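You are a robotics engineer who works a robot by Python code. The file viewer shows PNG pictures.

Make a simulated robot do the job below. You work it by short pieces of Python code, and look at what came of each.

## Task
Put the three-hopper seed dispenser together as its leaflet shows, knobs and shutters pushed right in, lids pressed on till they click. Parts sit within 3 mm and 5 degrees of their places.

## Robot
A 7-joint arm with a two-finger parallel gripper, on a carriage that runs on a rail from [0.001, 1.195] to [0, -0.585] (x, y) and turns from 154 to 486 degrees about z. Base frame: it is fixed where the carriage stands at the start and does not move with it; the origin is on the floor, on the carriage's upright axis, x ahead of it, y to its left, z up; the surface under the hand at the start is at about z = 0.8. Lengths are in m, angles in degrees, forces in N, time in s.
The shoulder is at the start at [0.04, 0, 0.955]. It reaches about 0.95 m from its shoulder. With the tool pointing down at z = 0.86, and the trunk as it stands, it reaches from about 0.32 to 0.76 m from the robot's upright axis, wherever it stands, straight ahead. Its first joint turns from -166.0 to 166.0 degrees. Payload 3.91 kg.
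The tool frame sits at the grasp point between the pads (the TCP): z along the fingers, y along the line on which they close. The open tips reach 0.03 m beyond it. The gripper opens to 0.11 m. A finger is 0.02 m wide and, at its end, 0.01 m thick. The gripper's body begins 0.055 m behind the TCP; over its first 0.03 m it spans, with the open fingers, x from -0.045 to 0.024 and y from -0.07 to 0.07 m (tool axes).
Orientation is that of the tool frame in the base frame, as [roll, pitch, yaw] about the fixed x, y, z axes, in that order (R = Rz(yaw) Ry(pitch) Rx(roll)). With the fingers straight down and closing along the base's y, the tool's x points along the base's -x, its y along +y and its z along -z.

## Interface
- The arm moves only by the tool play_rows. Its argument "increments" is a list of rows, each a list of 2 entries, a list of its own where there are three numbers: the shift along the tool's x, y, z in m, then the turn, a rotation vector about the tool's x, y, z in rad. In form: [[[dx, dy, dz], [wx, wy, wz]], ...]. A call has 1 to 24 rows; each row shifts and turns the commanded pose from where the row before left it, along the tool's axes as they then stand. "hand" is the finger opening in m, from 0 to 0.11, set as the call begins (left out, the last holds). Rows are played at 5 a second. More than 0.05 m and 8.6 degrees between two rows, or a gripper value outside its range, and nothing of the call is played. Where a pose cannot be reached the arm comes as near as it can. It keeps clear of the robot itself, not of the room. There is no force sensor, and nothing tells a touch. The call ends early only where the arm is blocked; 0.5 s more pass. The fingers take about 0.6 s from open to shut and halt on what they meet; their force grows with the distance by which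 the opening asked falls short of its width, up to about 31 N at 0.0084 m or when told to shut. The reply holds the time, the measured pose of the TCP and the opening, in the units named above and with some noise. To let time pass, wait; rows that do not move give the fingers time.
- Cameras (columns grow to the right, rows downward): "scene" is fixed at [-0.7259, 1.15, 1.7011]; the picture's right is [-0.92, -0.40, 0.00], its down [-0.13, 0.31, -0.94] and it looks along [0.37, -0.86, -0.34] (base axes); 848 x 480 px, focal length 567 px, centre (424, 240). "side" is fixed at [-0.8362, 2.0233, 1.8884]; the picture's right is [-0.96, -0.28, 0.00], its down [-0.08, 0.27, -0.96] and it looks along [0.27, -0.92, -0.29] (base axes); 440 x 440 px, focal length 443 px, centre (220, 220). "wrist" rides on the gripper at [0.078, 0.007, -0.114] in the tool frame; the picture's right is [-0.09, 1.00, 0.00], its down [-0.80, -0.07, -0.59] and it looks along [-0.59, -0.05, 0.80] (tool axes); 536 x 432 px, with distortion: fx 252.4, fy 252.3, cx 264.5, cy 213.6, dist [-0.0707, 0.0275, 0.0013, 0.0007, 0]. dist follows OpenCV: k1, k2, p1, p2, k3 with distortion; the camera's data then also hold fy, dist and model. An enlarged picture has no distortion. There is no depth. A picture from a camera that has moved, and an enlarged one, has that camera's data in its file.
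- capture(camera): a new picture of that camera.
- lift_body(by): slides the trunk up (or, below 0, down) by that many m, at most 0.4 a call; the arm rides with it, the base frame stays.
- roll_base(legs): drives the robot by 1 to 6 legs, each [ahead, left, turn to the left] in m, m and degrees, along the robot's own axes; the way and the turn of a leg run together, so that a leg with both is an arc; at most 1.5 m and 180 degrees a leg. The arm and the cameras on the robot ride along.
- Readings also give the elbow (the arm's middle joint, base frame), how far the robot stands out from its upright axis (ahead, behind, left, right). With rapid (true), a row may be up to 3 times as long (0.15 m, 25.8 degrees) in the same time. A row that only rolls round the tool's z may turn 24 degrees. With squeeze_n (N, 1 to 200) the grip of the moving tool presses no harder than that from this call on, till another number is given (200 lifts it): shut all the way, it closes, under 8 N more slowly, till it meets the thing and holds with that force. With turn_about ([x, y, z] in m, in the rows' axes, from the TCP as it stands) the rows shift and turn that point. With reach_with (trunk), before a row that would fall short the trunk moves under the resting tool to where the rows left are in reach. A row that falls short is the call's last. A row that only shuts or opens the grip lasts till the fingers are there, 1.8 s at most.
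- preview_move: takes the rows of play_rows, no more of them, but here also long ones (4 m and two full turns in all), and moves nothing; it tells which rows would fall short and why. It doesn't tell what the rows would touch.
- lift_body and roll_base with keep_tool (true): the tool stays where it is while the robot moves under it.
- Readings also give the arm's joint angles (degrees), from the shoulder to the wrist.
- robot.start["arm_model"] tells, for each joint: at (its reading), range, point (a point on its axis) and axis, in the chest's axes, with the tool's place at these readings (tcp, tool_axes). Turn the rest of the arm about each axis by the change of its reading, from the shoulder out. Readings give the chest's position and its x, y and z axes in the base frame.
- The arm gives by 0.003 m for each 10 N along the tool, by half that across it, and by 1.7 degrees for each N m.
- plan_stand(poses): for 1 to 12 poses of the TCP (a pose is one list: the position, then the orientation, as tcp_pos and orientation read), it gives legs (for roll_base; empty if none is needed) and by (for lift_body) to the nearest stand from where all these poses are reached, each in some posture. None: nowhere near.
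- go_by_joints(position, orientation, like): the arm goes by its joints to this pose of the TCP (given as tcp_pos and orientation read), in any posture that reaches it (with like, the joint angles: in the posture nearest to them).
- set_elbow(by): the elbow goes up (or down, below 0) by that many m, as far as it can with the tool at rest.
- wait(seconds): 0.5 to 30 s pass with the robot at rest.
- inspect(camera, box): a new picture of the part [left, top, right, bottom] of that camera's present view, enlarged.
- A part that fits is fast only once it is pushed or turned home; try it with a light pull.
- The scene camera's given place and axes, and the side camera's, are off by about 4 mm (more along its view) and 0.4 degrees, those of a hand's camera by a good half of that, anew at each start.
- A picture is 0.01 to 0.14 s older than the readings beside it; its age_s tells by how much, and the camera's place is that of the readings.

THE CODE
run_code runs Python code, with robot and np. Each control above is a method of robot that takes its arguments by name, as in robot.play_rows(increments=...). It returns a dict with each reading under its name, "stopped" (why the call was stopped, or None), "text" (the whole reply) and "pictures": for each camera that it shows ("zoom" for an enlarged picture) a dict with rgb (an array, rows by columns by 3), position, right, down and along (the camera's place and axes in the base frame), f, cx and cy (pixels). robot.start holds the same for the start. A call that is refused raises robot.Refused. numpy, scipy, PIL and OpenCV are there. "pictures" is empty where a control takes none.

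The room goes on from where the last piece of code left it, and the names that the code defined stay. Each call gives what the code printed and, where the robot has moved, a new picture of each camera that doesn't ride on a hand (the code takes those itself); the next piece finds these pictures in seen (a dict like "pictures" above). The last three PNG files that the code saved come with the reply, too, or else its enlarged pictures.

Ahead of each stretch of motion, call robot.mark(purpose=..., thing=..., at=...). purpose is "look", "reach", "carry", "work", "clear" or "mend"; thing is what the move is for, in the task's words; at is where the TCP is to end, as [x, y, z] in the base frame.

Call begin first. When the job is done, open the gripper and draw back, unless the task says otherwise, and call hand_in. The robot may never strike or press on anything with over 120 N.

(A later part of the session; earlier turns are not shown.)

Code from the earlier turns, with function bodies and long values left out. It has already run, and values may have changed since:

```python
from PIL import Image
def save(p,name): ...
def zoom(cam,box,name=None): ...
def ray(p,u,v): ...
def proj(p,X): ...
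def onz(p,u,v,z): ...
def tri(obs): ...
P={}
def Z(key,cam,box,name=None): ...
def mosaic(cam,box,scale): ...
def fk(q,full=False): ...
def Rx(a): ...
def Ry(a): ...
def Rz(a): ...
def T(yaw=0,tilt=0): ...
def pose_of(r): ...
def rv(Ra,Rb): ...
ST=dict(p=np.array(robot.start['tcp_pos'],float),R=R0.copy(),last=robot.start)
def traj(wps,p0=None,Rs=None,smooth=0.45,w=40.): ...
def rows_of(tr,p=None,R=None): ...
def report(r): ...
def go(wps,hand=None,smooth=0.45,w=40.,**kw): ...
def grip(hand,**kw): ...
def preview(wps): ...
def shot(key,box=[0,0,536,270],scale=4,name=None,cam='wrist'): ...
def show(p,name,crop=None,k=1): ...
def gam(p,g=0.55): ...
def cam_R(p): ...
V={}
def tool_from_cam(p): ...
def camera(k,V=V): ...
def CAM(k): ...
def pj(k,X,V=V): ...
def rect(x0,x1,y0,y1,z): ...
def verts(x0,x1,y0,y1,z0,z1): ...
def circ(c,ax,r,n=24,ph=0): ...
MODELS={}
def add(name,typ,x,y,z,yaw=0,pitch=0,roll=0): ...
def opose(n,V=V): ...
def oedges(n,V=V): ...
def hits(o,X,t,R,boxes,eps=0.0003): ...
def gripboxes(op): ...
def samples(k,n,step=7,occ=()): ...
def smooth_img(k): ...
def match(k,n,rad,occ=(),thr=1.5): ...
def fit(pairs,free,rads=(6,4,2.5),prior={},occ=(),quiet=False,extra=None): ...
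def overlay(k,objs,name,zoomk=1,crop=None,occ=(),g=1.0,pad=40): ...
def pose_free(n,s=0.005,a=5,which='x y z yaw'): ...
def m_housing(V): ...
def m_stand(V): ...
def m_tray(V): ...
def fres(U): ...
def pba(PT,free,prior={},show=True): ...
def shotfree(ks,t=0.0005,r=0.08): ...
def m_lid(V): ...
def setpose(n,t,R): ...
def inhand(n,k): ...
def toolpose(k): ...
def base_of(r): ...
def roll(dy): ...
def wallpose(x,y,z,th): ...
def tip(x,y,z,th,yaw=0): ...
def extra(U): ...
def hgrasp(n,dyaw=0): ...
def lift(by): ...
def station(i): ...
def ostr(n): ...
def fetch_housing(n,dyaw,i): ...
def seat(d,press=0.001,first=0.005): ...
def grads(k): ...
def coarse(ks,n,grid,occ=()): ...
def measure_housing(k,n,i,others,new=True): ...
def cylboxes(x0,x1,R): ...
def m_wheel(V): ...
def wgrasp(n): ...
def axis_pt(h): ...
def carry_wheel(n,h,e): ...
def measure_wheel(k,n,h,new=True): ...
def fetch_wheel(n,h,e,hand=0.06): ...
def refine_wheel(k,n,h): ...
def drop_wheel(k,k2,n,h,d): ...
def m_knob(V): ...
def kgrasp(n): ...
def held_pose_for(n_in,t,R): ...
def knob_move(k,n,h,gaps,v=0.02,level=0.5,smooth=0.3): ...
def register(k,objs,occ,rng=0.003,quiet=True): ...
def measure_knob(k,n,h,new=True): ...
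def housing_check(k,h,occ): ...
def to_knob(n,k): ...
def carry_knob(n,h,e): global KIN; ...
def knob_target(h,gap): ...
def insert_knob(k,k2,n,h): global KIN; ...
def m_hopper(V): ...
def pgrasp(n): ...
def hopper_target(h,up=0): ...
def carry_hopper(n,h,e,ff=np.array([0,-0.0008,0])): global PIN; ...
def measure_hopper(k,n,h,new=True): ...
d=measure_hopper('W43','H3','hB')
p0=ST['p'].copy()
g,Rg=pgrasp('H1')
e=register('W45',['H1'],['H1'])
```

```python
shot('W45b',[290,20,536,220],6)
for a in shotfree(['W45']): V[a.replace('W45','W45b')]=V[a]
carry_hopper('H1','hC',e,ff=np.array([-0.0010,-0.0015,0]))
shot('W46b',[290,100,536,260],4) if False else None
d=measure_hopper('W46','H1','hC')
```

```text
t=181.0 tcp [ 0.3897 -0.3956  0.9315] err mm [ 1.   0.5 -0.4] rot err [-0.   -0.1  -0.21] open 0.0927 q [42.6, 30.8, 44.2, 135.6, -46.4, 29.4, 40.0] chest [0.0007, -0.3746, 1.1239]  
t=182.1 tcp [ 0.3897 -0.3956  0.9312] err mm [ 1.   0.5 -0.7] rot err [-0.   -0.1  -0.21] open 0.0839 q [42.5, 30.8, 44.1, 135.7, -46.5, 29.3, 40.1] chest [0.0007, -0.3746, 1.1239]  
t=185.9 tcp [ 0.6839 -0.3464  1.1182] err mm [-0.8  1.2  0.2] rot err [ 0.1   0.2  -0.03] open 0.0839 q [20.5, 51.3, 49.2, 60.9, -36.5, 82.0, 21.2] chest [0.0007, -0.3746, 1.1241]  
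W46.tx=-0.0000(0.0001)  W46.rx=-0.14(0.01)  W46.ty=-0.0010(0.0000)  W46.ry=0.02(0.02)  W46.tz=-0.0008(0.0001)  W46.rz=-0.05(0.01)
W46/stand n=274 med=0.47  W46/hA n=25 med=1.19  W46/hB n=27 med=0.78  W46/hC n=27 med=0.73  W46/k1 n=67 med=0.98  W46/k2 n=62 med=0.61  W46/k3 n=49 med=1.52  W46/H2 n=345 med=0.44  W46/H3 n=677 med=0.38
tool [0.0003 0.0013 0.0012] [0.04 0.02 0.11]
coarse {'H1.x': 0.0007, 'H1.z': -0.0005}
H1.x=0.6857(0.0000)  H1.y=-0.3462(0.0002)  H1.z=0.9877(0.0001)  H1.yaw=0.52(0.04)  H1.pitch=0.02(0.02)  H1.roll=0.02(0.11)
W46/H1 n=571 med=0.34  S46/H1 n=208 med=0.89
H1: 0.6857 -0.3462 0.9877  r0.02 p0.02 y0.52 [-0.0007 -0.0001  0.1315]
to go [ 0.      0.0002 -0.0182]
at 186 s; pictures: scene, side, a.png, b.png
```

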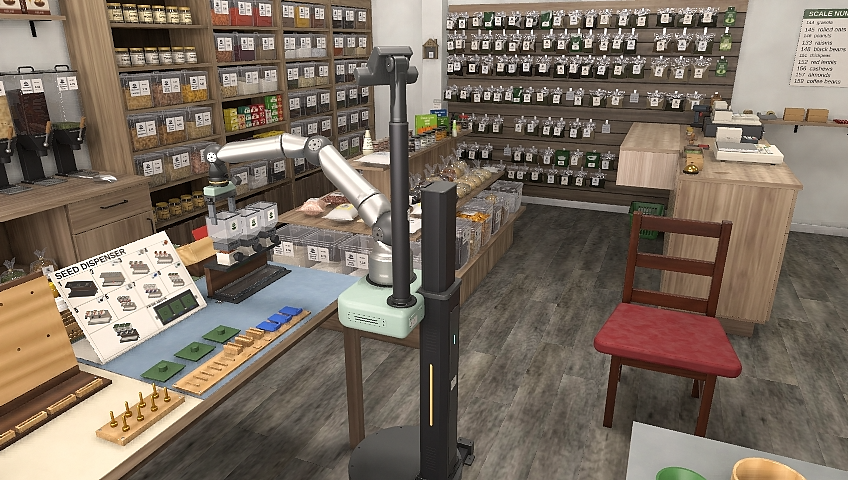

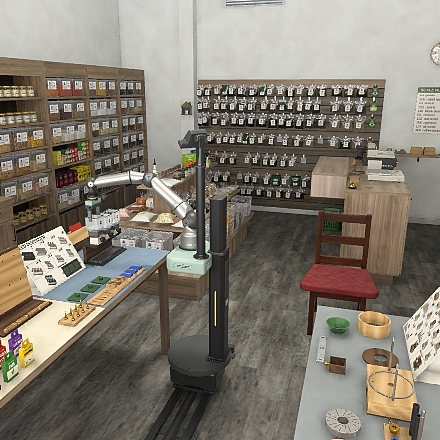

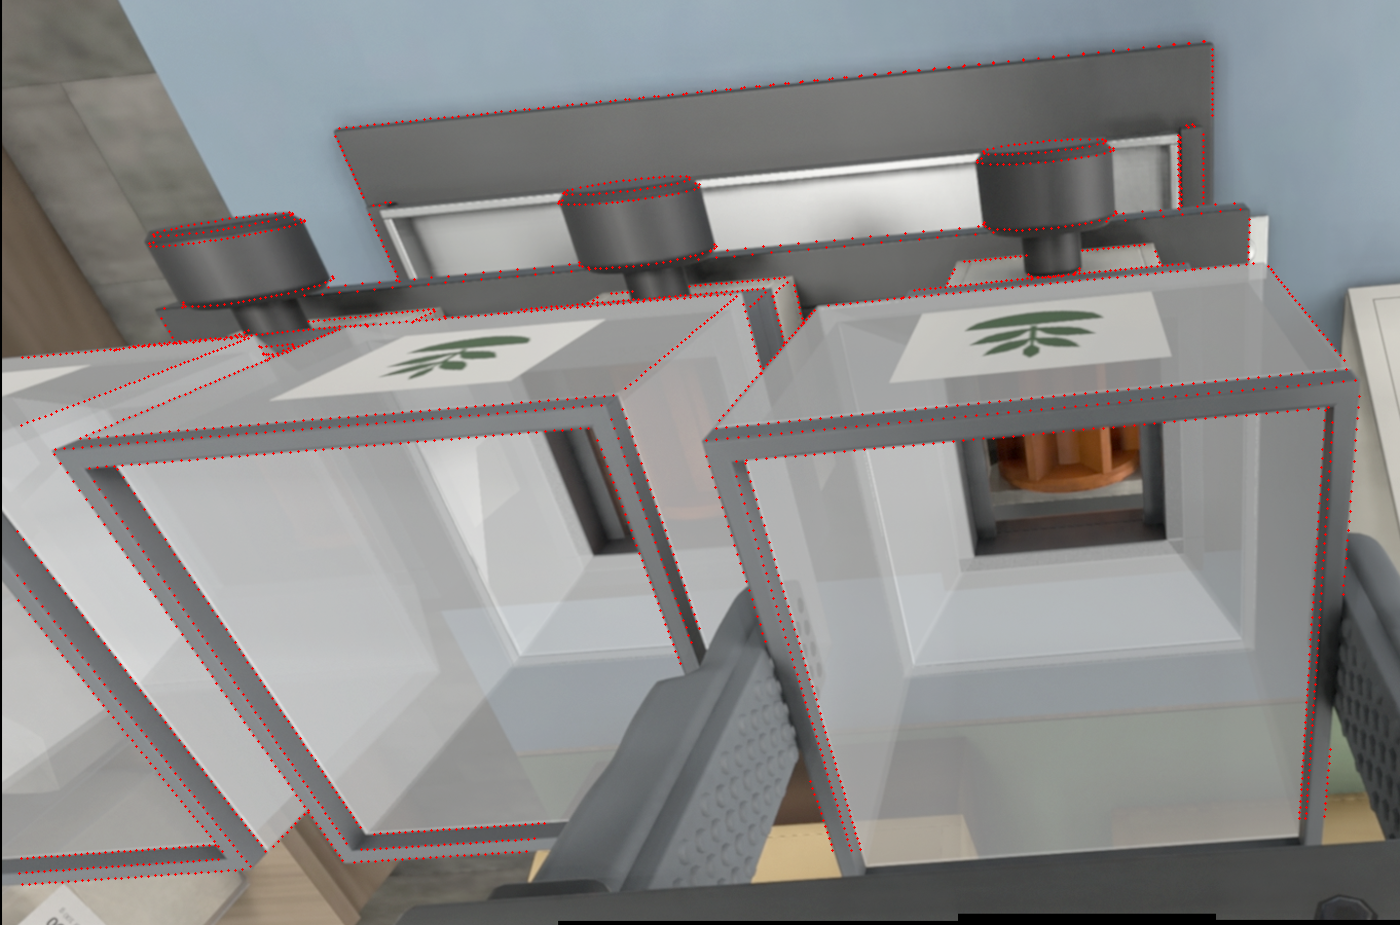

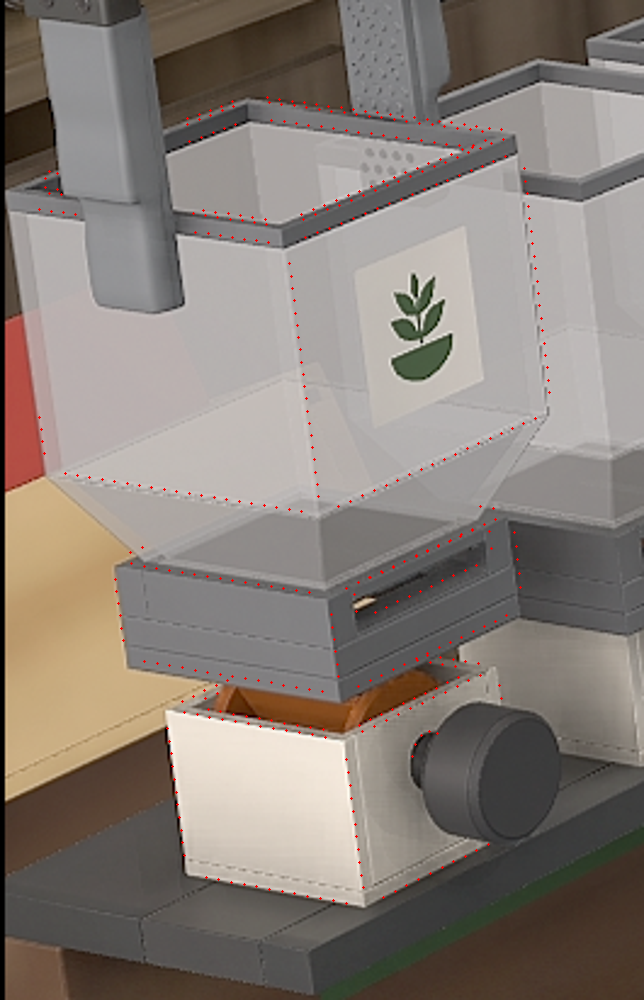

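```python
print(ostr('hC'))
print(seat(d+[-0.0003,0,0],press=0.002,first=0.006))
d2=measure_hopper('W47','H1','hC')
shot('S47b',[195,190,300,280],6,'c.png',cam='scene')
```

```text
hC: 0.6857 -0.3461 0.9111  r0.00 p0.00 y0.23
t=187.0 tcp [ 0.6848 -0.3458  1.0999] err mm [0.4 1.6 2.1] rot err [0.2  0.1  0.07] open 0.0839 q [21.5, 52.3, 50.3, 63.1, -38.1, 80.0, 22.4] chest [0.0004, -0.3746, 1.1236]  
[0.0004 0.0016 0.0021]
W47.tx=-0.0004(0.0001)  W47.rx=-0.12(0.01)  W47.ty=-0.0003(0.0000)  W47.ry=0.07(0.02)  W47.tz=-0.0018(0.0001)  W47.rz=-0.07(0.01)
W47/stand n=268 med=0.50  W47/hA n=33 med=0.97  W47/hB n=31 med=0.87  W47/hC n=20 med=0.89  W47/k1 n=62 med=0.61  W47/k2 n=68 med=0.59  W47/k3 n=60 med=1.26  W47/H2 n=179 med=0.55  W47/H3 n=562 med=0.41
tool [-0.0003  0.0017  0.0035] [ 0.1  -0.12  0.15]
coarse {'H1.x': 0.0007, 'H1.z': -0.0005}
H1.x=0.6851(0.0000)  H1.y=-0.3457(0.0002)  H1.z=0.9698(0.0001)  H1.yaw=0.55(0.04)  H1.pitch=-0.12(0.02)  H1.roll=0.01(0.10)
W47/H1 n=560 med=0.36  S47/H1 n=228 med=1.07
H1: 0.6851 -0.3457 0.9698  r0.01 p-0.12 y0.55 [-0.0007 -0.0002  0.1315]
to go [ 0.0006 -0.0004 -0.0003]
at 187 s; pictures: scene, side, a.png, b.png, c.png
```

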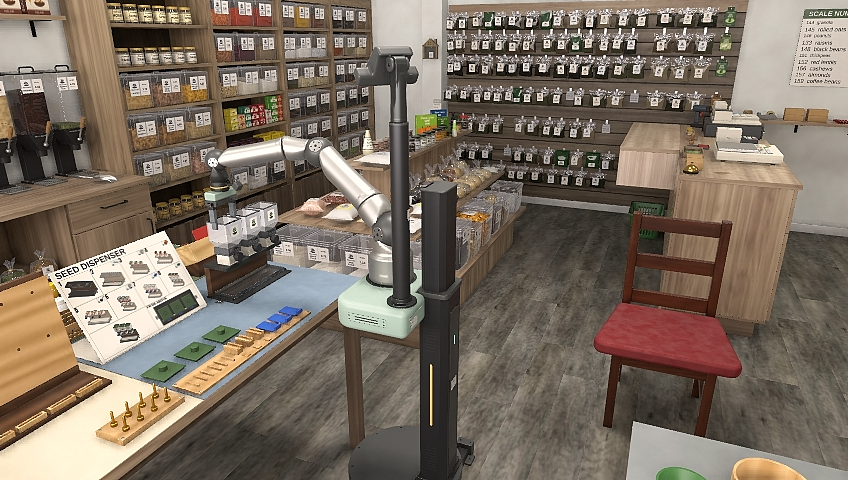

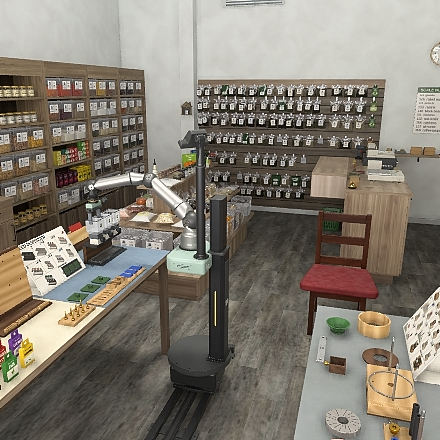

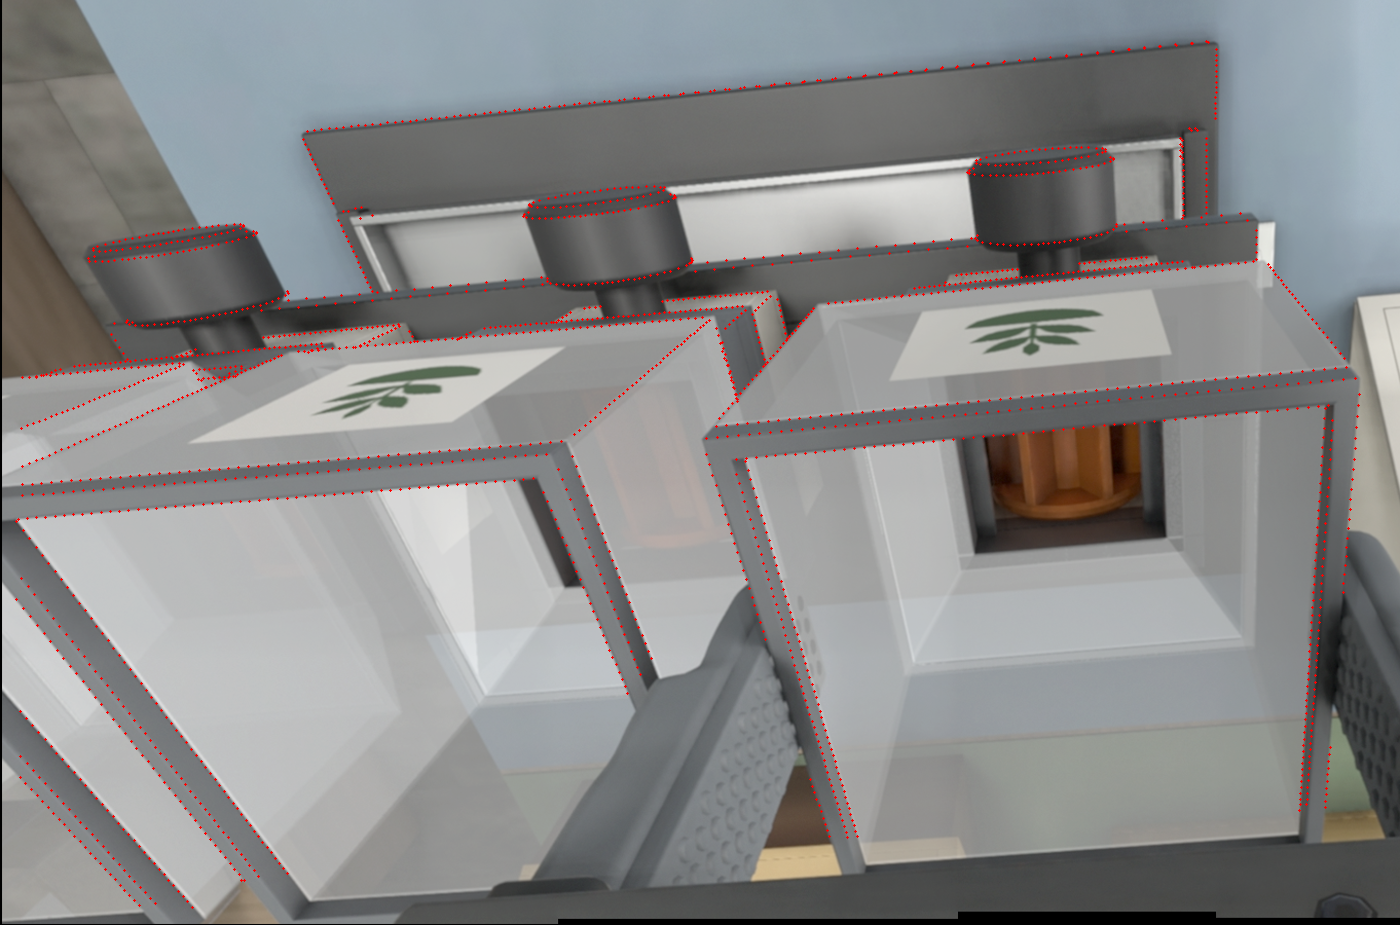

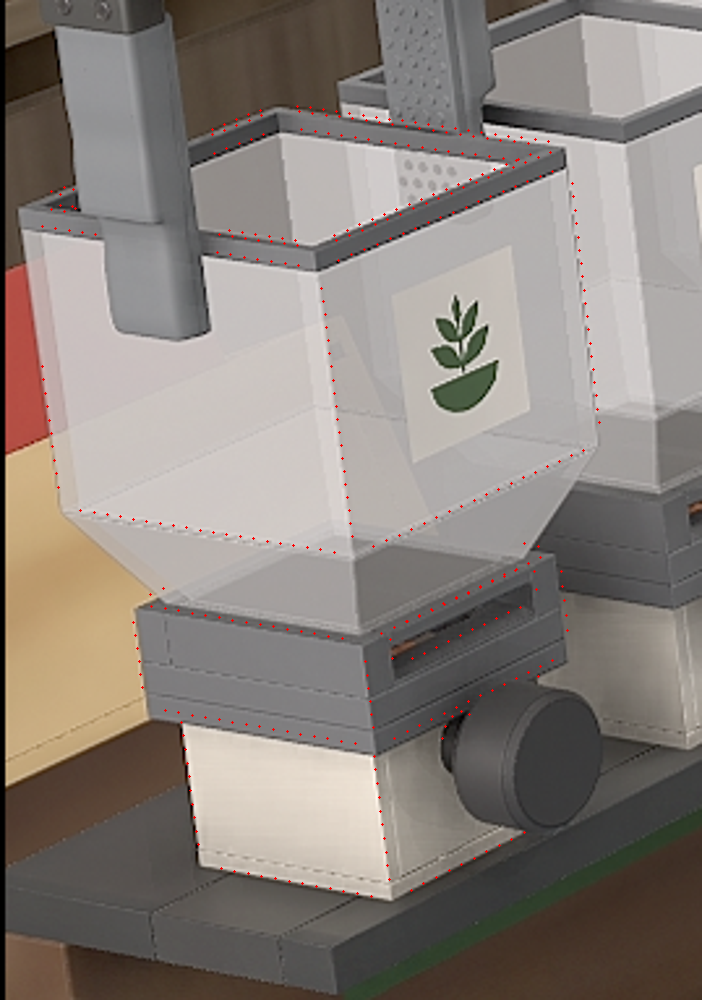

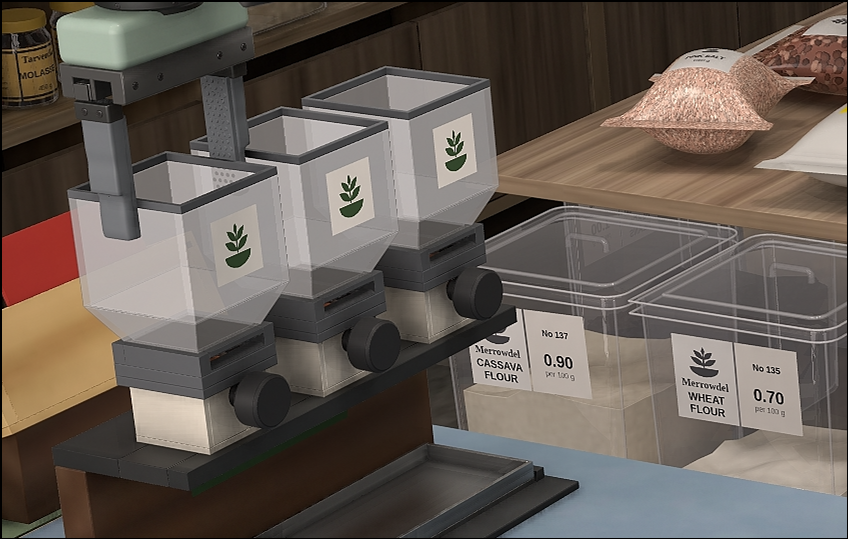

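```python
print({k:(P[k].get('cam'),P[k]['rgb'].shape[:2]) for k in P})
show(P['W45b'],'a.png')
```

```text
{'s_stand': (None, (480, 848)), 'w0_a': (None, (434, 536)), 'w0_b': (None, (434, 536)), 's_wh': (None, (480, 848)), 'd_stand': (None, (440, 440)), 'd_parts': (None, (440, 440)), 's_hop': (None, (480, 848)), 'w0': (None, (432, 536)), 'w0_tray': (None, (434, 536)), 's_tray': (None, (480, 848)), 'w0_stand': (None, (434, 536)), 'W0': ('wrist', (1067, 2098)), 'S0': ('scene', (1107, 1678)), 'W1': ('wrist', (1189, 1876)), 's_grip1': (None, (480, 848)), 'd_grip1': (None, (440, 440)), 'W1leaf': ('wrist', (454, 684)), 'W2': ('wrist', (1029, 1660)), 'W3': ('wrist', (722, 819)), 's_g': (None, (480, 848)), 'W4': ('wrist', (717, 1205)), 'S4': ('scene', (629, 895)), 'W5': ('wrist', (774, 1580)), 'S5': ('scene', (659, 848)), 'W6': ('wrist', (717, 1205)), 'S6': ('scene', (480, 848)), 'W7': ('wrist', (773, 1407)), 'S7': ('scene', (480, 848)), 'W8': ('wrist', (774, 1580)), 'S8': ('scene', (480, 848)), 'W9': ('wrist', (776, 1252)), 'W10': ('wrist', (716, 1497)), 'S10': ('scene', (480, 848)), 'W11': ('wrist', (716, 1497)), 's': (None, (480, 848)), 'W12': ('wrist', (718, 1585)), 'W13': ('wrist', (718, 1585)), 'W14': ('wrist', (718, 1585)), 'W15': ('wrist', (718, 1585)), 'S15': ('scene', (539, 848)), 'W16': ('wrist', (780, 1028)), 'W17': ('wrist', (718, 1585)), 'S17': ('scene', (480, 847)), 'd': (None, (440, 440)), 'W18': ('wrist', (720, 1256)), 'S19': ('scene', (480, 847)), 'W19': ('wrist', (776, 1252)), 'W20': ('wrist', (718, 1585)), 'W21': ('wrist', (720, 1256)), 'W22': ('wrist', (774, 1580)), 'W23': ('wrist', (718, 1585)), 'W24': ('wrist', (720, 1256)), 'W25': ('wrist', (776, 1252)), 'S25': ('scene', (480, 847)), 'W26': ('wrist', (955, 2109)), 'S26': ('scene', (480, 848)), 'W27': ('wrist',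 (955, 2109)), 'S27': ('scene', (480, 848)), 'W28': ('wrist', (955, 2109)), 'S28': ('scene', (480, 848)), 'W29': ('wrist', (955, 2109)), 'S29': ('scene', (480, 848)), 'W30': ('wrist', (955, 2109)), 'S30': ('scene', (480, 848)), 'W31': ('wrist', (776, 1252)), 'S31': ('scene', (480, 847)), 'W32': ('wrist', (955, 2109)), 'S32': ('scene', (480, 848)), 'W33': ('wrist', (955, 2109)), 'S33': ('scene', (480, 848)), 'W34': ('wrist', (776, 1252)), 'W35': ('wrist', (955, 2109)), 'S35': ('scene', (480, 848)), 'W36': ('wrist', (955, 2109)), 'S36': ('scene', (480, 848)), 'S36h': ('scene', (509, 848)), 'W37': ('wrist', (774, 1580)), 'S37': ('scene', (480, 847)), 'W38': ('wrist', (955, 2109)), 'S38': ('scene', (539, 847)), 'W39': ('wrist', (955, 2109)), 'S39': ('scene', (539, 847)), 'W40': ('wrist', (955, 2109)), 'S40': ('scene', (539, 847)), 'W41': ('wrist', (1197, 1736)), 'S41': ('scene', (539, 847)), 'W42': ('wrist', (892, 1580)), 'S42': ('scene', (539, 847)), 'W43': ('wrist', (955, 2109)), 'S43': ('scene', (539, 847)), 'W44': ('wrist', (955, 2109)), 'S44': ('scene', (539, 847)), 'W45': ('wrist', (892, 1580)), 'S45': ('scene', (539, 847)), 'W45b': ('wrist', (1174, 1439)), 'W46': ('wrist', (955, 2109)), 'S46': ('scene', (539, 847)), 'W47': ('wrist', (955, 2109)), 'S47': ('scene', (539, 847)), 'S47b': ('scene', (539, 848))}
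at 187 s; pictures: a.png
```

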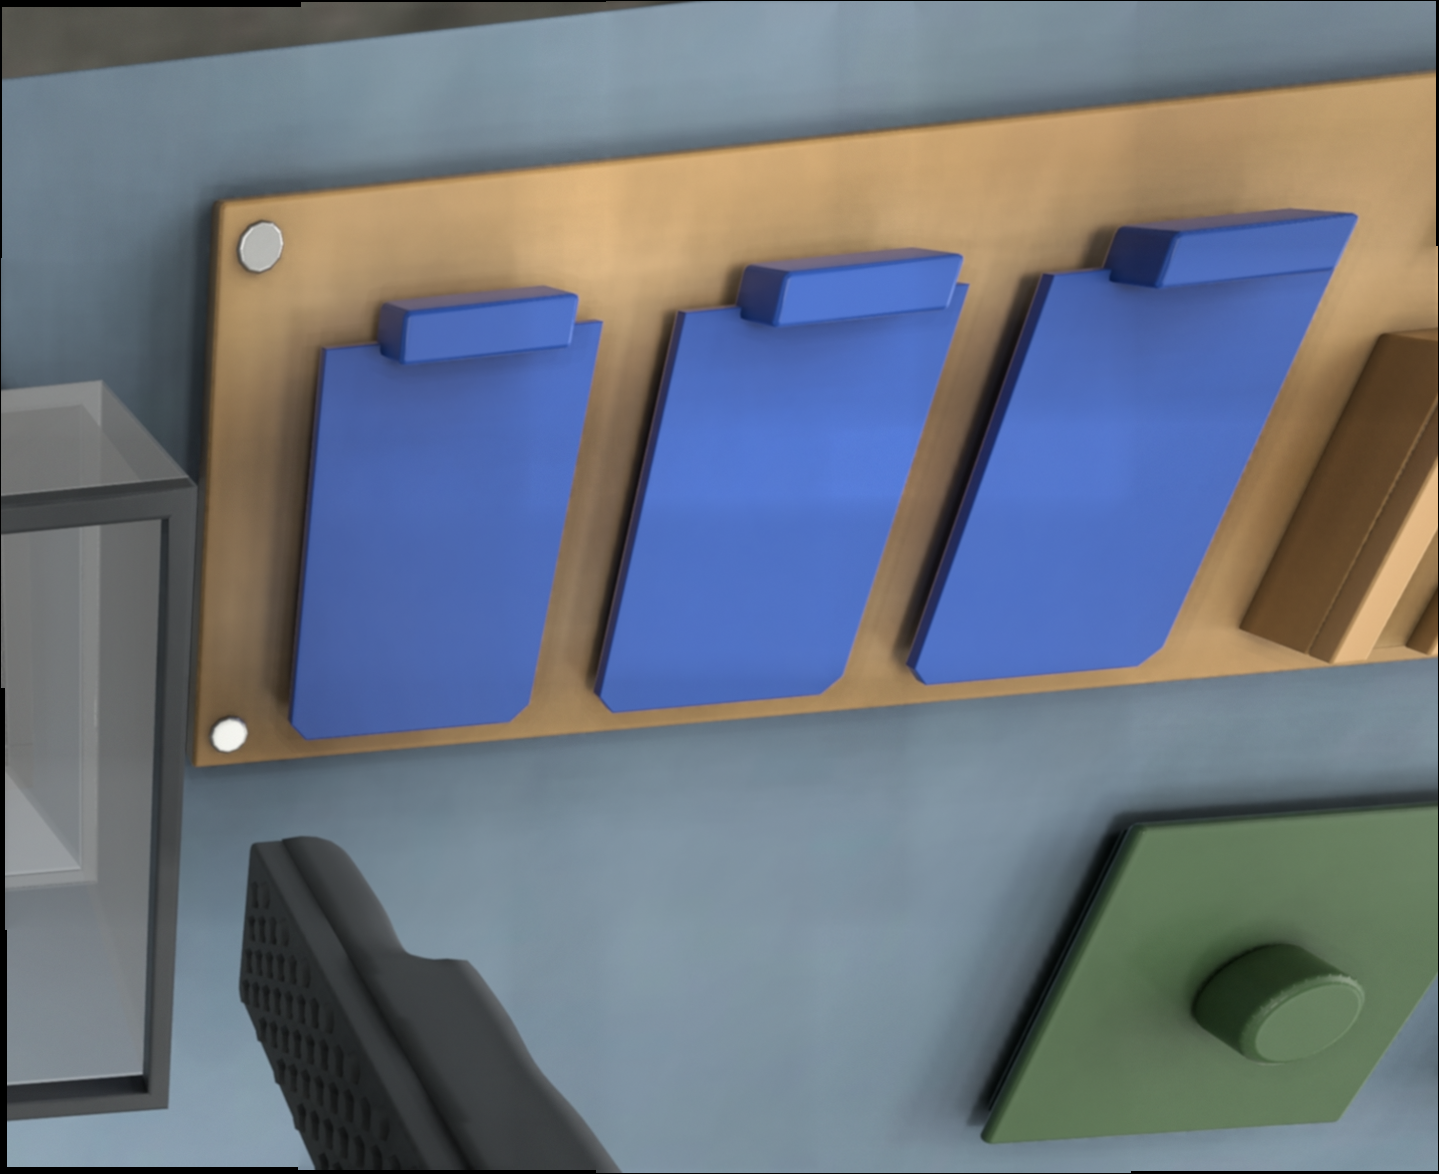

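```python
X=np.array([[0.38,-0.295,0.813],[0.38,-0.235,0.813],[0.38,-0.175,0.813]])
for k,p in P.items():
    if p.get('cam'):
        o,R=camera(k)
        if ((X-o)@R[:,2]).min()<0.03: continue
        uv=pj(k,X);h,w=p['rgb'].shape[:2]
        ins=(uv[:,0]>0)&(uv[:,0]<w)&(uv[:,1]>0)&(uv[:,1]<h)
        if ins.any():print(k,ins,uv.round().tolist(),'px/mm',round(p['f']/((X[1]-o)@R[:,2])/1000,2),o.round(3))
shot('S48',[240,295,320,345],6,'a.png',cam='scene')
c=CAM('W45b')
for uv in [(323,348),(601,321),(290,720),(308,738),(510,721),(529,703),(681,312),(968,283),(597,693),(613,712),(820,693),(843,675),(1044,274),(912,664),(927,684),(1139,665),(1162,647)]:
    print(uv,onz(c,*uv,0.813).round(4))
```

```text
W0 [ True  True  True] [[1095.0, 381.0], [1223.0, 368.0], [1352.0, 356.0]] px/mm 2.13 [ 0.288 -0.316  1.301]
S0 [ True  True  True] [[1218.0, 517.0], [1154.0, 562.0], [1087.0, 609.0]] px/mm 1.78 [-0.725  1.144  1.698]
W5 [ True  True  True] [[286.0, 517.0], [187.0, 339.0], [49.0, 91.0]] px/mm 3.3 [ 0.564 -0.195  1.039]
S5 [ True  True  True] [[647.0, 517.0], [583.0, 562.0], [516.0, 609.0]] px/mm 1.78 [-0.725  1.144  1.698]
S6 [ True False False] [[588.0, 457.0], [524.0, 502.0], [457.0, 549.0]] px/mm 1.78 [-0.725  1.144  1.698]
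S7 [ True False False] [[588.0, 457.0], [524.0, 502.0], [457.0, 549.0]] px/mm 1.78 [-0.725  1.144  1.698]
S8 [ True False False] [[588.0, 457.0], [524.0, 502.0], [457.0, 549.0]] px/mm 1.78 [-0.725  1.144  1.698]
S15 [ True  True  True] [[797.0, 9.0], [733.0, 54.0], [666.0, 101.0]] px/mm 1.78 [-0.725  1.144  1.698]
W23 [ True False False] [[77.0, 209.0], [-27.0, 39.0], [-160.0, -180.0]] px/mm 2.55 [ 0.696 -0.267  1.162]
W25 [False False  True] [[-270.0, 566.0], [-94.0, 552.0], [86.0, 537.0]] px/mm 3.12 [ 0.203 -0.001  0.948]
W31 [False  True  True] [[-125.0, 566.0], [55.0, 551.0], [240.0, 536.0]] px/mm 3.17 [ 0.203 -0.051  0.945]
W34 [ True  True  True] [[24.0, 553.0], [207.0, 538.0], [395.0, 523.0]] px/mm 3.19 [ 0.202 -0.1    0.945]
S36h [ True  True False] [[110.0, 457.0], [46.0, 502.0], [-21.0, 549.0]] px/mm 1.78 [-0.725  1.144  1.698]
W45 [ True  True  True] [[1049.0, 319.0], [1218.0, 303.0], [1391.0, 286.0]] px/mm 2.77 [ 0.31  -0.388  1.089]
W45b [ True  True  True] [[391.0, 507.0], [724.0, 475.0], [1065.0, 442.0]] px/mm 5.47 [ 0.31  -0.388  1.089]
(323, 348) [ 0.3526 -0.3102  0.813 ]
(601, 321) [ 0.3528 -0.2628  0.813 ]
(290, 720) [ 0.4189 -0.31    0.813 ]
(308, 738) [ 0.4231 -0.306   0.813 ]
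(510, 721) [ 0.4233 -0.2657  0.813 ]
(529, 703) [ 0.4199 -0.2625  0.813 ]
(681, 312) [ 0.3527 -0.2494  0.813 ]
(968, 283) [ 0.3528 -0.2018  0.813 ]
(597, 693) [ 0.4191 -0.2494  0.813 ]
(613, 712) [ 0.4233 -0.2453  0.813 ]
(820, 693) [ 0.4232 -0.2048  0.813 ]
(843, 675) [ 0.4199 -0.2014  0.813 ]
(1044, 274) [ 0.3526 -0.1894  0.813 ]
(912, 664) [ 0.4189 -0.1885  0.813 ]
(927, 684) [ 0.4233 -0.1841  0.813 ]
(1139, 665) [ 0.4233 -0.1436  0.813 ]
(1162, 647) [ 0.42   -0.1406  0.813 ]
at 187 s; pictures: a.png
```

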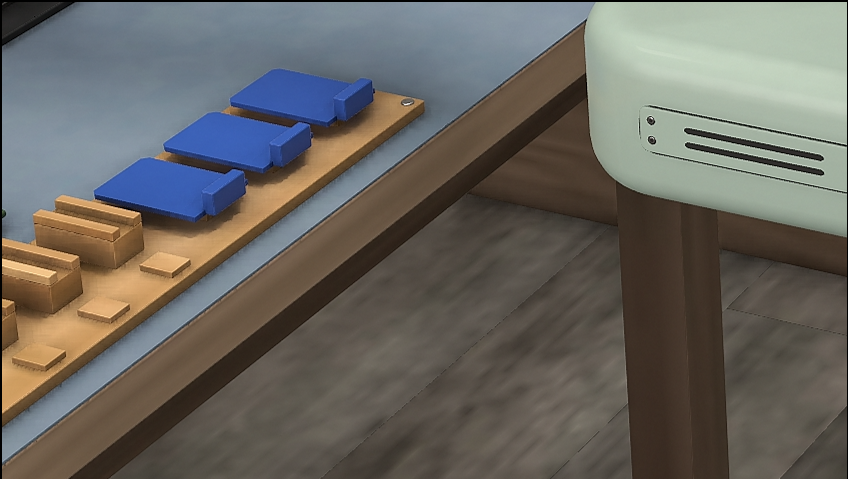

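```python
def crop(k,box,kk_,name,g=0.7):
    im=gam(P[k],g);Image.fromarray(im).crop(box).resize((int((box[2]-box[0])*kk_),int((box[3]-box[1])*kk_)),Image.BICUBIC).save(name)
crop('W34',(0,400,560,720),2.5,'a.png')
crop('S48',(70,50,430,250),4,'b.png')
crop('W5',(0,0,500,700),1.6,'c.png')
```

```text
at 187 s; pictures: a.png, b.png, c.png
```

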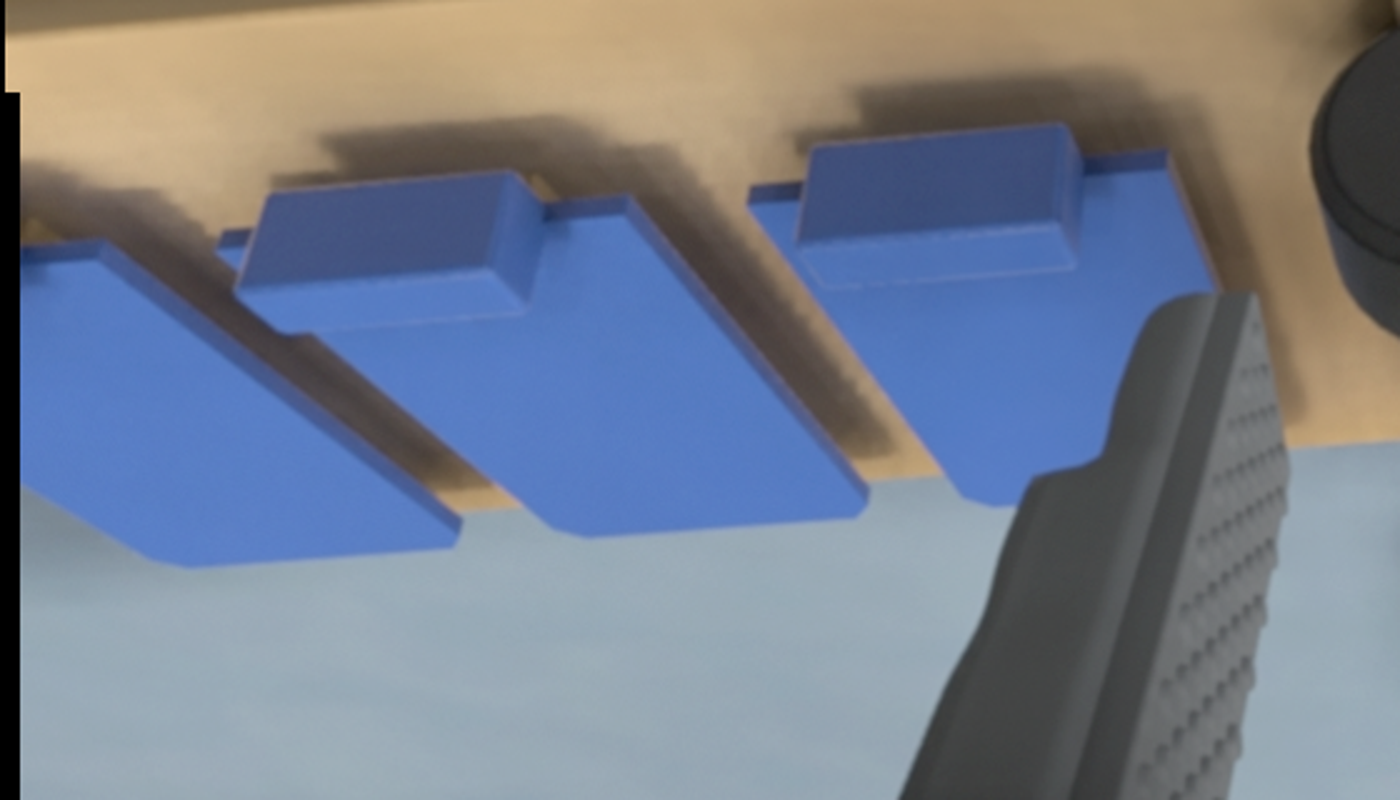

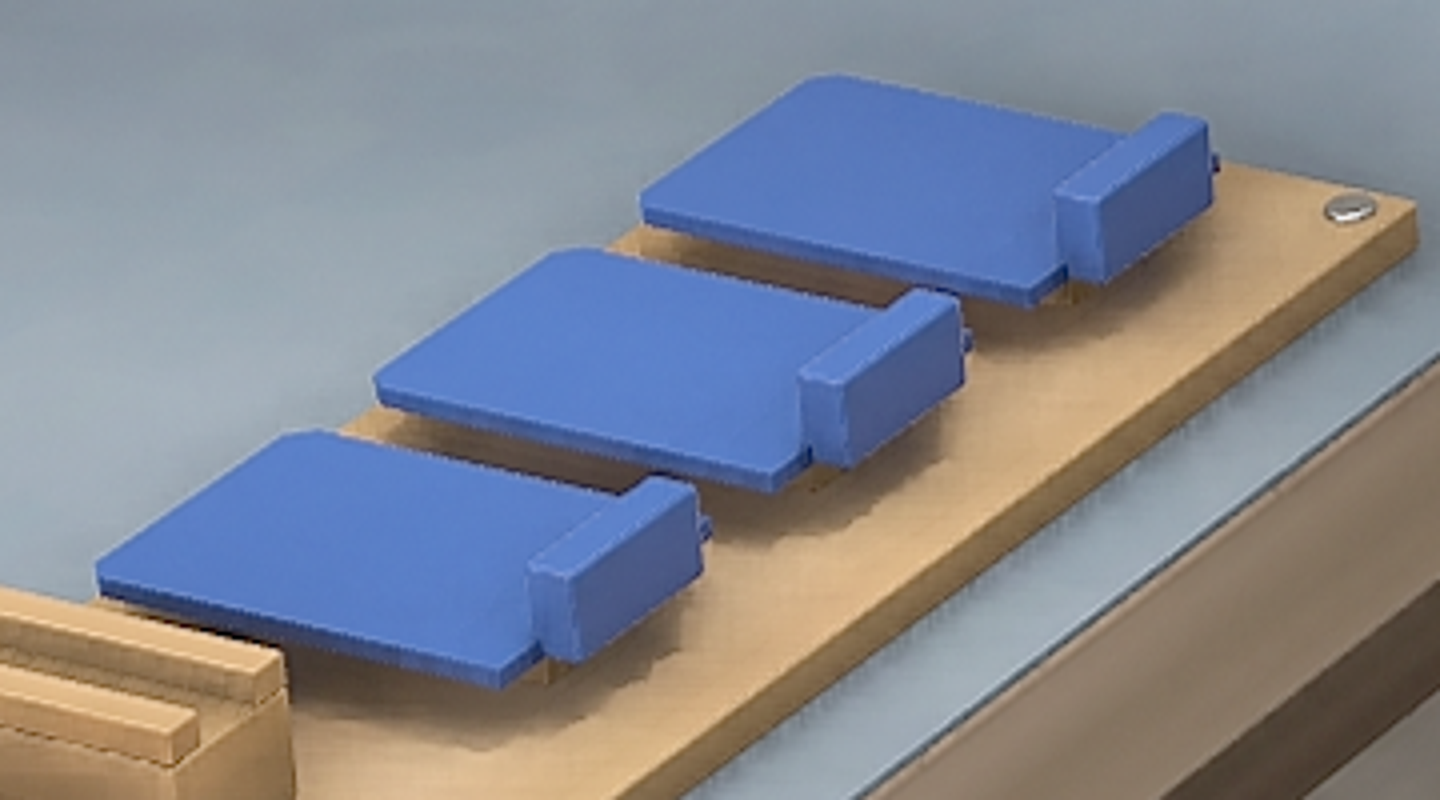

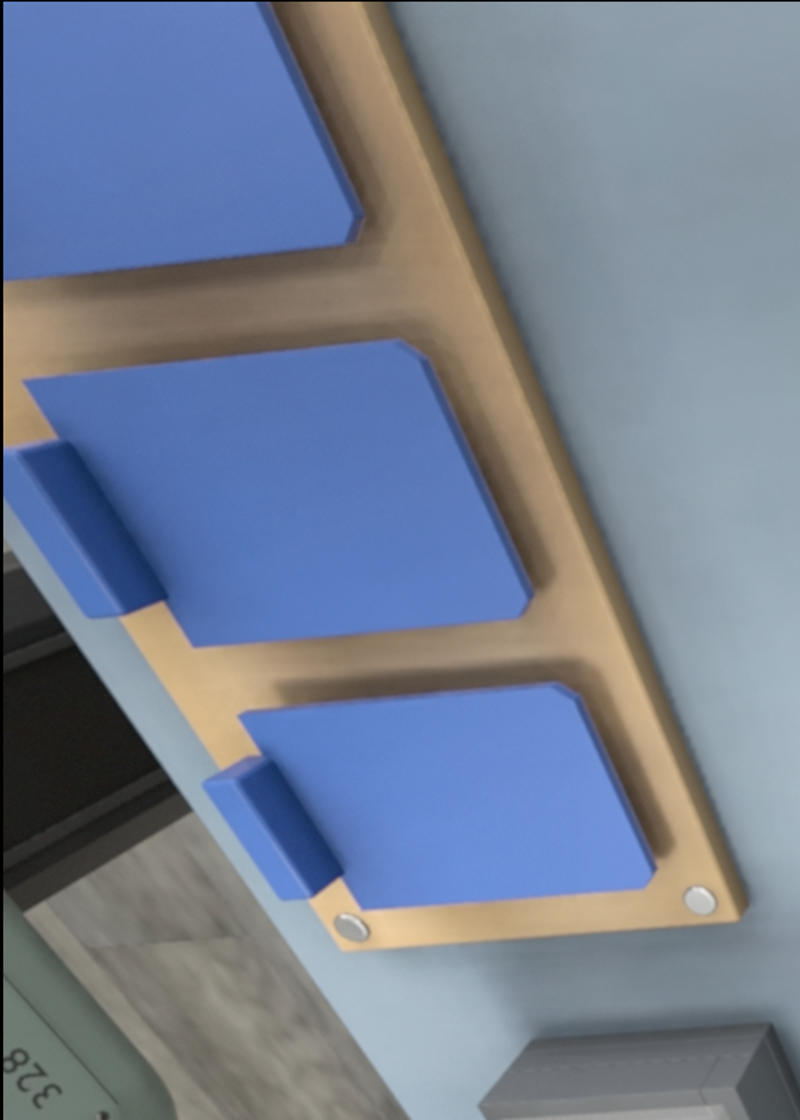

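```python
A,B,C,Dd=CAM('W45b'),CAM('W34'),CAM('S48'),CAM('W5')
f34=lambda u,v:(B,u/2.5,v/2.5+400);f48=lambda u,v:(C,u/4+70,v/4+50);f5=lambda u,v:(Dd,u/1.6,v/1.6)
print('rear +y',tri([(A,968,283),f34(626,213),f48(770,473),f5(23,380)]))
print('rear -y',tri([(A,681,312),f34(216,250),f5(194,646)]))
print('tip +y side',tri([(A,843,675),f48(375,380),f5(397,341)]))
print('tip +y end',tri([(A,820,693),f34(858,518),f5(420,360)]))
print('handle top front +y',tri([(A,962,257),f34(492,271),f48(838,383)]))
print('handle top back +y',tri([(A,947,309),f34(526,315),f48(798,372)]))
print('handle top front -y',tri([(A,788,275),f34(236,292),f48(958,296)]))
print('handle bot front +y',tri([(A,912,249),f34(514,171),f48(845,467)]))
print('board',tri([(A,229,734),f5(700,900)]),tri([(A,261,246),f5(351,927),f48(1350,208)]))
```

```text
rear +y (array([ 0.3521, -0.2048,  0.8176]), [0.0001063908915265309, 0.00026495659829882, 0.00034768287468741883, 7.301672009752698e-05])
rear -y (array([ 0.352 , -0.2513,  0.8174]), [0.0003467144478053614, 0.000308329589819175, 0.0005220766788165218])
tip +y side (array([ 0.4187, -0.2048,  0.8181]), [0.0007270160998832729, 0.0005729354270770313, 0.0005737447422116458])
tip +y end (array([ 0.4213, -0.2079,  0.8176]), [4.277927980204302e-05, 0.00016408022035700992, 0.00015517994905644804])
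handle top front +y (array([ 0.3467, -0.2143,  0.8282]), [7.833833094796935e-05, 0.00012944408331751618, 0.00020556199563394296])
handle top back +y (array([ 0.3537, -0.2146,  0.8287]), [0.00015346779328240565, 0.00022227600152084943, 0.0001956533051701557])
handle top front -y (array([ 0.3464, -0.2416,  0.8286]), [0.0001780354042610303, 0.00035480547186384344, 0.00019478207817875007])
handle bot front +y (array([ 0.3466, -0.2144,  0.8152]), [0.00012434394952251708, 0.0003221039866053534, 0.0004327610861137831])
board (array([ 0.423 , -0.3207,  0.8073]), [5.397633266715435e-05, 5.397633266715668e-05]) (array([ 0.3369, -0.3207,  0.8075]), [8.071686815938161e-05, 0.00013666451118555893, 9.325863167225038e-05])
at 187 s; pictures: none, as the robot has not moved
```

```python
V.update({'sh.t':0.003,'sh.L':0.0695,'sh.w':0.0233,'sh.c':0.003,'sh.h0':-0.0058,'sh.h1':0.002,'sh.hw':0.014,'sh.hz':0.014,'sh.hb':0.0})
def m_shutter(V):
    t,L,w,c,h0,h1,hw,hz,hb=[V['sh.'+k] for k in 't L w c h0 h1 hw hz hb'.split()]
    E=[]
    for z in (0,t):
        q=[(0,hw,z),(0,w,z),(L-c,w,z),(L,w-c,z),(L,-w+c,z),(L-c,-w,z),(0,-w,z),(0,-hw,z)]
        E+=[(q[i],q[i+1]) for i in range(len(q)-1)]
    E+=rect(h0,h1,-hw,hw,hz)+verts(h0,h1,-hw,hw,hb+0.003,hz)+[((h0,-hw,hb),(h0,hw,hb)),((h0,hw,hb),(0,hw,hb)),((h0,-hw,hb),(0,-hw,hb))]
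    B=[(0,L-c,-w,w,0,t),(0,L,-w+c,w-c,0,t),(h0,h1,-hw,hw,hb,hz)]
    return E,B
MODELS['shutter']=m_shutter
ss=['s1','s2','s3']
add('s1','shutter',0.352,-0.1687,0.8146);add('s2','shutter',0.352,-0.228,0.8146);add('s3','shutter',0.352,-0.2875,0.8146)
free={}
for n in ss: free.update(pose_free(n,0.002,1,'x y z yaw'))
prs=[(k,n) for k in ['W45b','W34','S48','W5'] for n in ss]
fit(prs,free,rads=(10,6,4),occ=ss)
free.update({k:0.001 for k in V if k.startswith('sh.')})
f=shotfree(['W34','W5','S48'],0.0005,0.05);free.update(f)
fit(prs,free,rads=(4,3,2.5),occ=ss,prior={a:0. for a in f})
overlay('W45b',ss,'a.png',zoomk=None,occ=ss);overlay('S48',ss,'b.png',zoomk=None,occ=ss,g=0.7);overlay('W34',ss,'c.png',zoomk=None,occ=ss,g=0.7)
```

```text
s1.x=0.3520(0.0000)  s1.y=-0.1679(0.0000)  s1.z=0.8148(0.0000)  s1.yaw=0.08(0.06)  s2.x=0.3520(0.0000)  s2.y=-0.2279(0.0000)  s2.z=0.8148(0.0000)  s2.yaw=0.06(0.05)  s3.x=0.3519(0.0000)  s3.y=-0.2878(0.0000)  s3.z=0.8149(0.0000)  s3.yaw=0.02(0.06)
W45b/s1 n=324 med=0.66  W45b/s2 n=310 med=0.53  W45b/s3 n=292 med=0.56  W34/s1 n=99 med=0.63  W34/s2 n=138 med=0.81  W34/s3 n=78 med=0.81  S48/s1 n=63 med=0.34  S48/s2 n=62 med=0.34  S48/s3 n=61 med=0.31  W5/s1 n=98 med=0.36  W5/s2 n=175 med=0.34  W5/s3 n=152 med=0.56
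s1.x=0.3521(0.0001)  s1.y=-0.1680(0.0002)  s1.z=0.8148(0.0003)  s1.yaw=0.00(0.06)  s2.x=0.3521(0.0001)  s2.y=-0.2279(0.0002)  s2.z=0.8148(0.0003)  s2.yaw=0.01(0.05)  s3.x=0.3520(0.0001)  s3.y=-0.2879(0.0001)  s3.z=0.8148(0.0003)  s3.yaw=0.01(0.06)  sh.t=0.0032(0.0000)  sh.L=0.0694(0.0001)  sh.w=0.0232(0.0000)  sh.c=0.0034(0.0001)  sh.h0=-0.0059(0.0001)  sh.h1=0.0014(0.0001)  sh.hw=0.0139(0.0000)  sh.hz=0.0136(0.0001)  sh.hb=0.0007(0.0001)  W34.tx=-0.0007(0.0003)  W34.rx=0.01(0.04)  W34.ty=-0.0011(0.0003)  W34.ry=0.00(0.04)  W34.tz=-0.0001(0.0003)  W34.rz=-0.01(0.04)  W5.tx=-0.0002(0.0003)  W5.rx=-0.02(0.04)  W5.ty=0.0001(0.0003)  W5.ry=-0.05(0.04)  W5.tz=-0.0004(0.0002)  W5.rz=0.01(0.04)  S48.tx=0.0000(0.0005)  S48.rx=-0.00(0.02)  S48.ty=-0.0000(0.0005)  S48.ry=0.00(0.02)  S48.tz=0.0000(0.0005)  S48.rz=0.02(0.05)
W45b/s1 n=317 med=0.17  W45b/s2 n=299 med=0.23  W45b/s3 n=291 med=0.22  W34/s1 n=92 med=0.27  W34/s2 n=136 med=0.30  W34/s3 n=78 med=0.37  S48/s1 n=63 med=0.23  S48/s2 n=62 med=0.25  S48/s3 n=64 med=0.24  W5/s1 n=97 med=0.14  W5/s2 n=177 med=0.13  W5/s3 n=140 med=0.19
at 187 s; pictures: a.png, b.png, c.png
```

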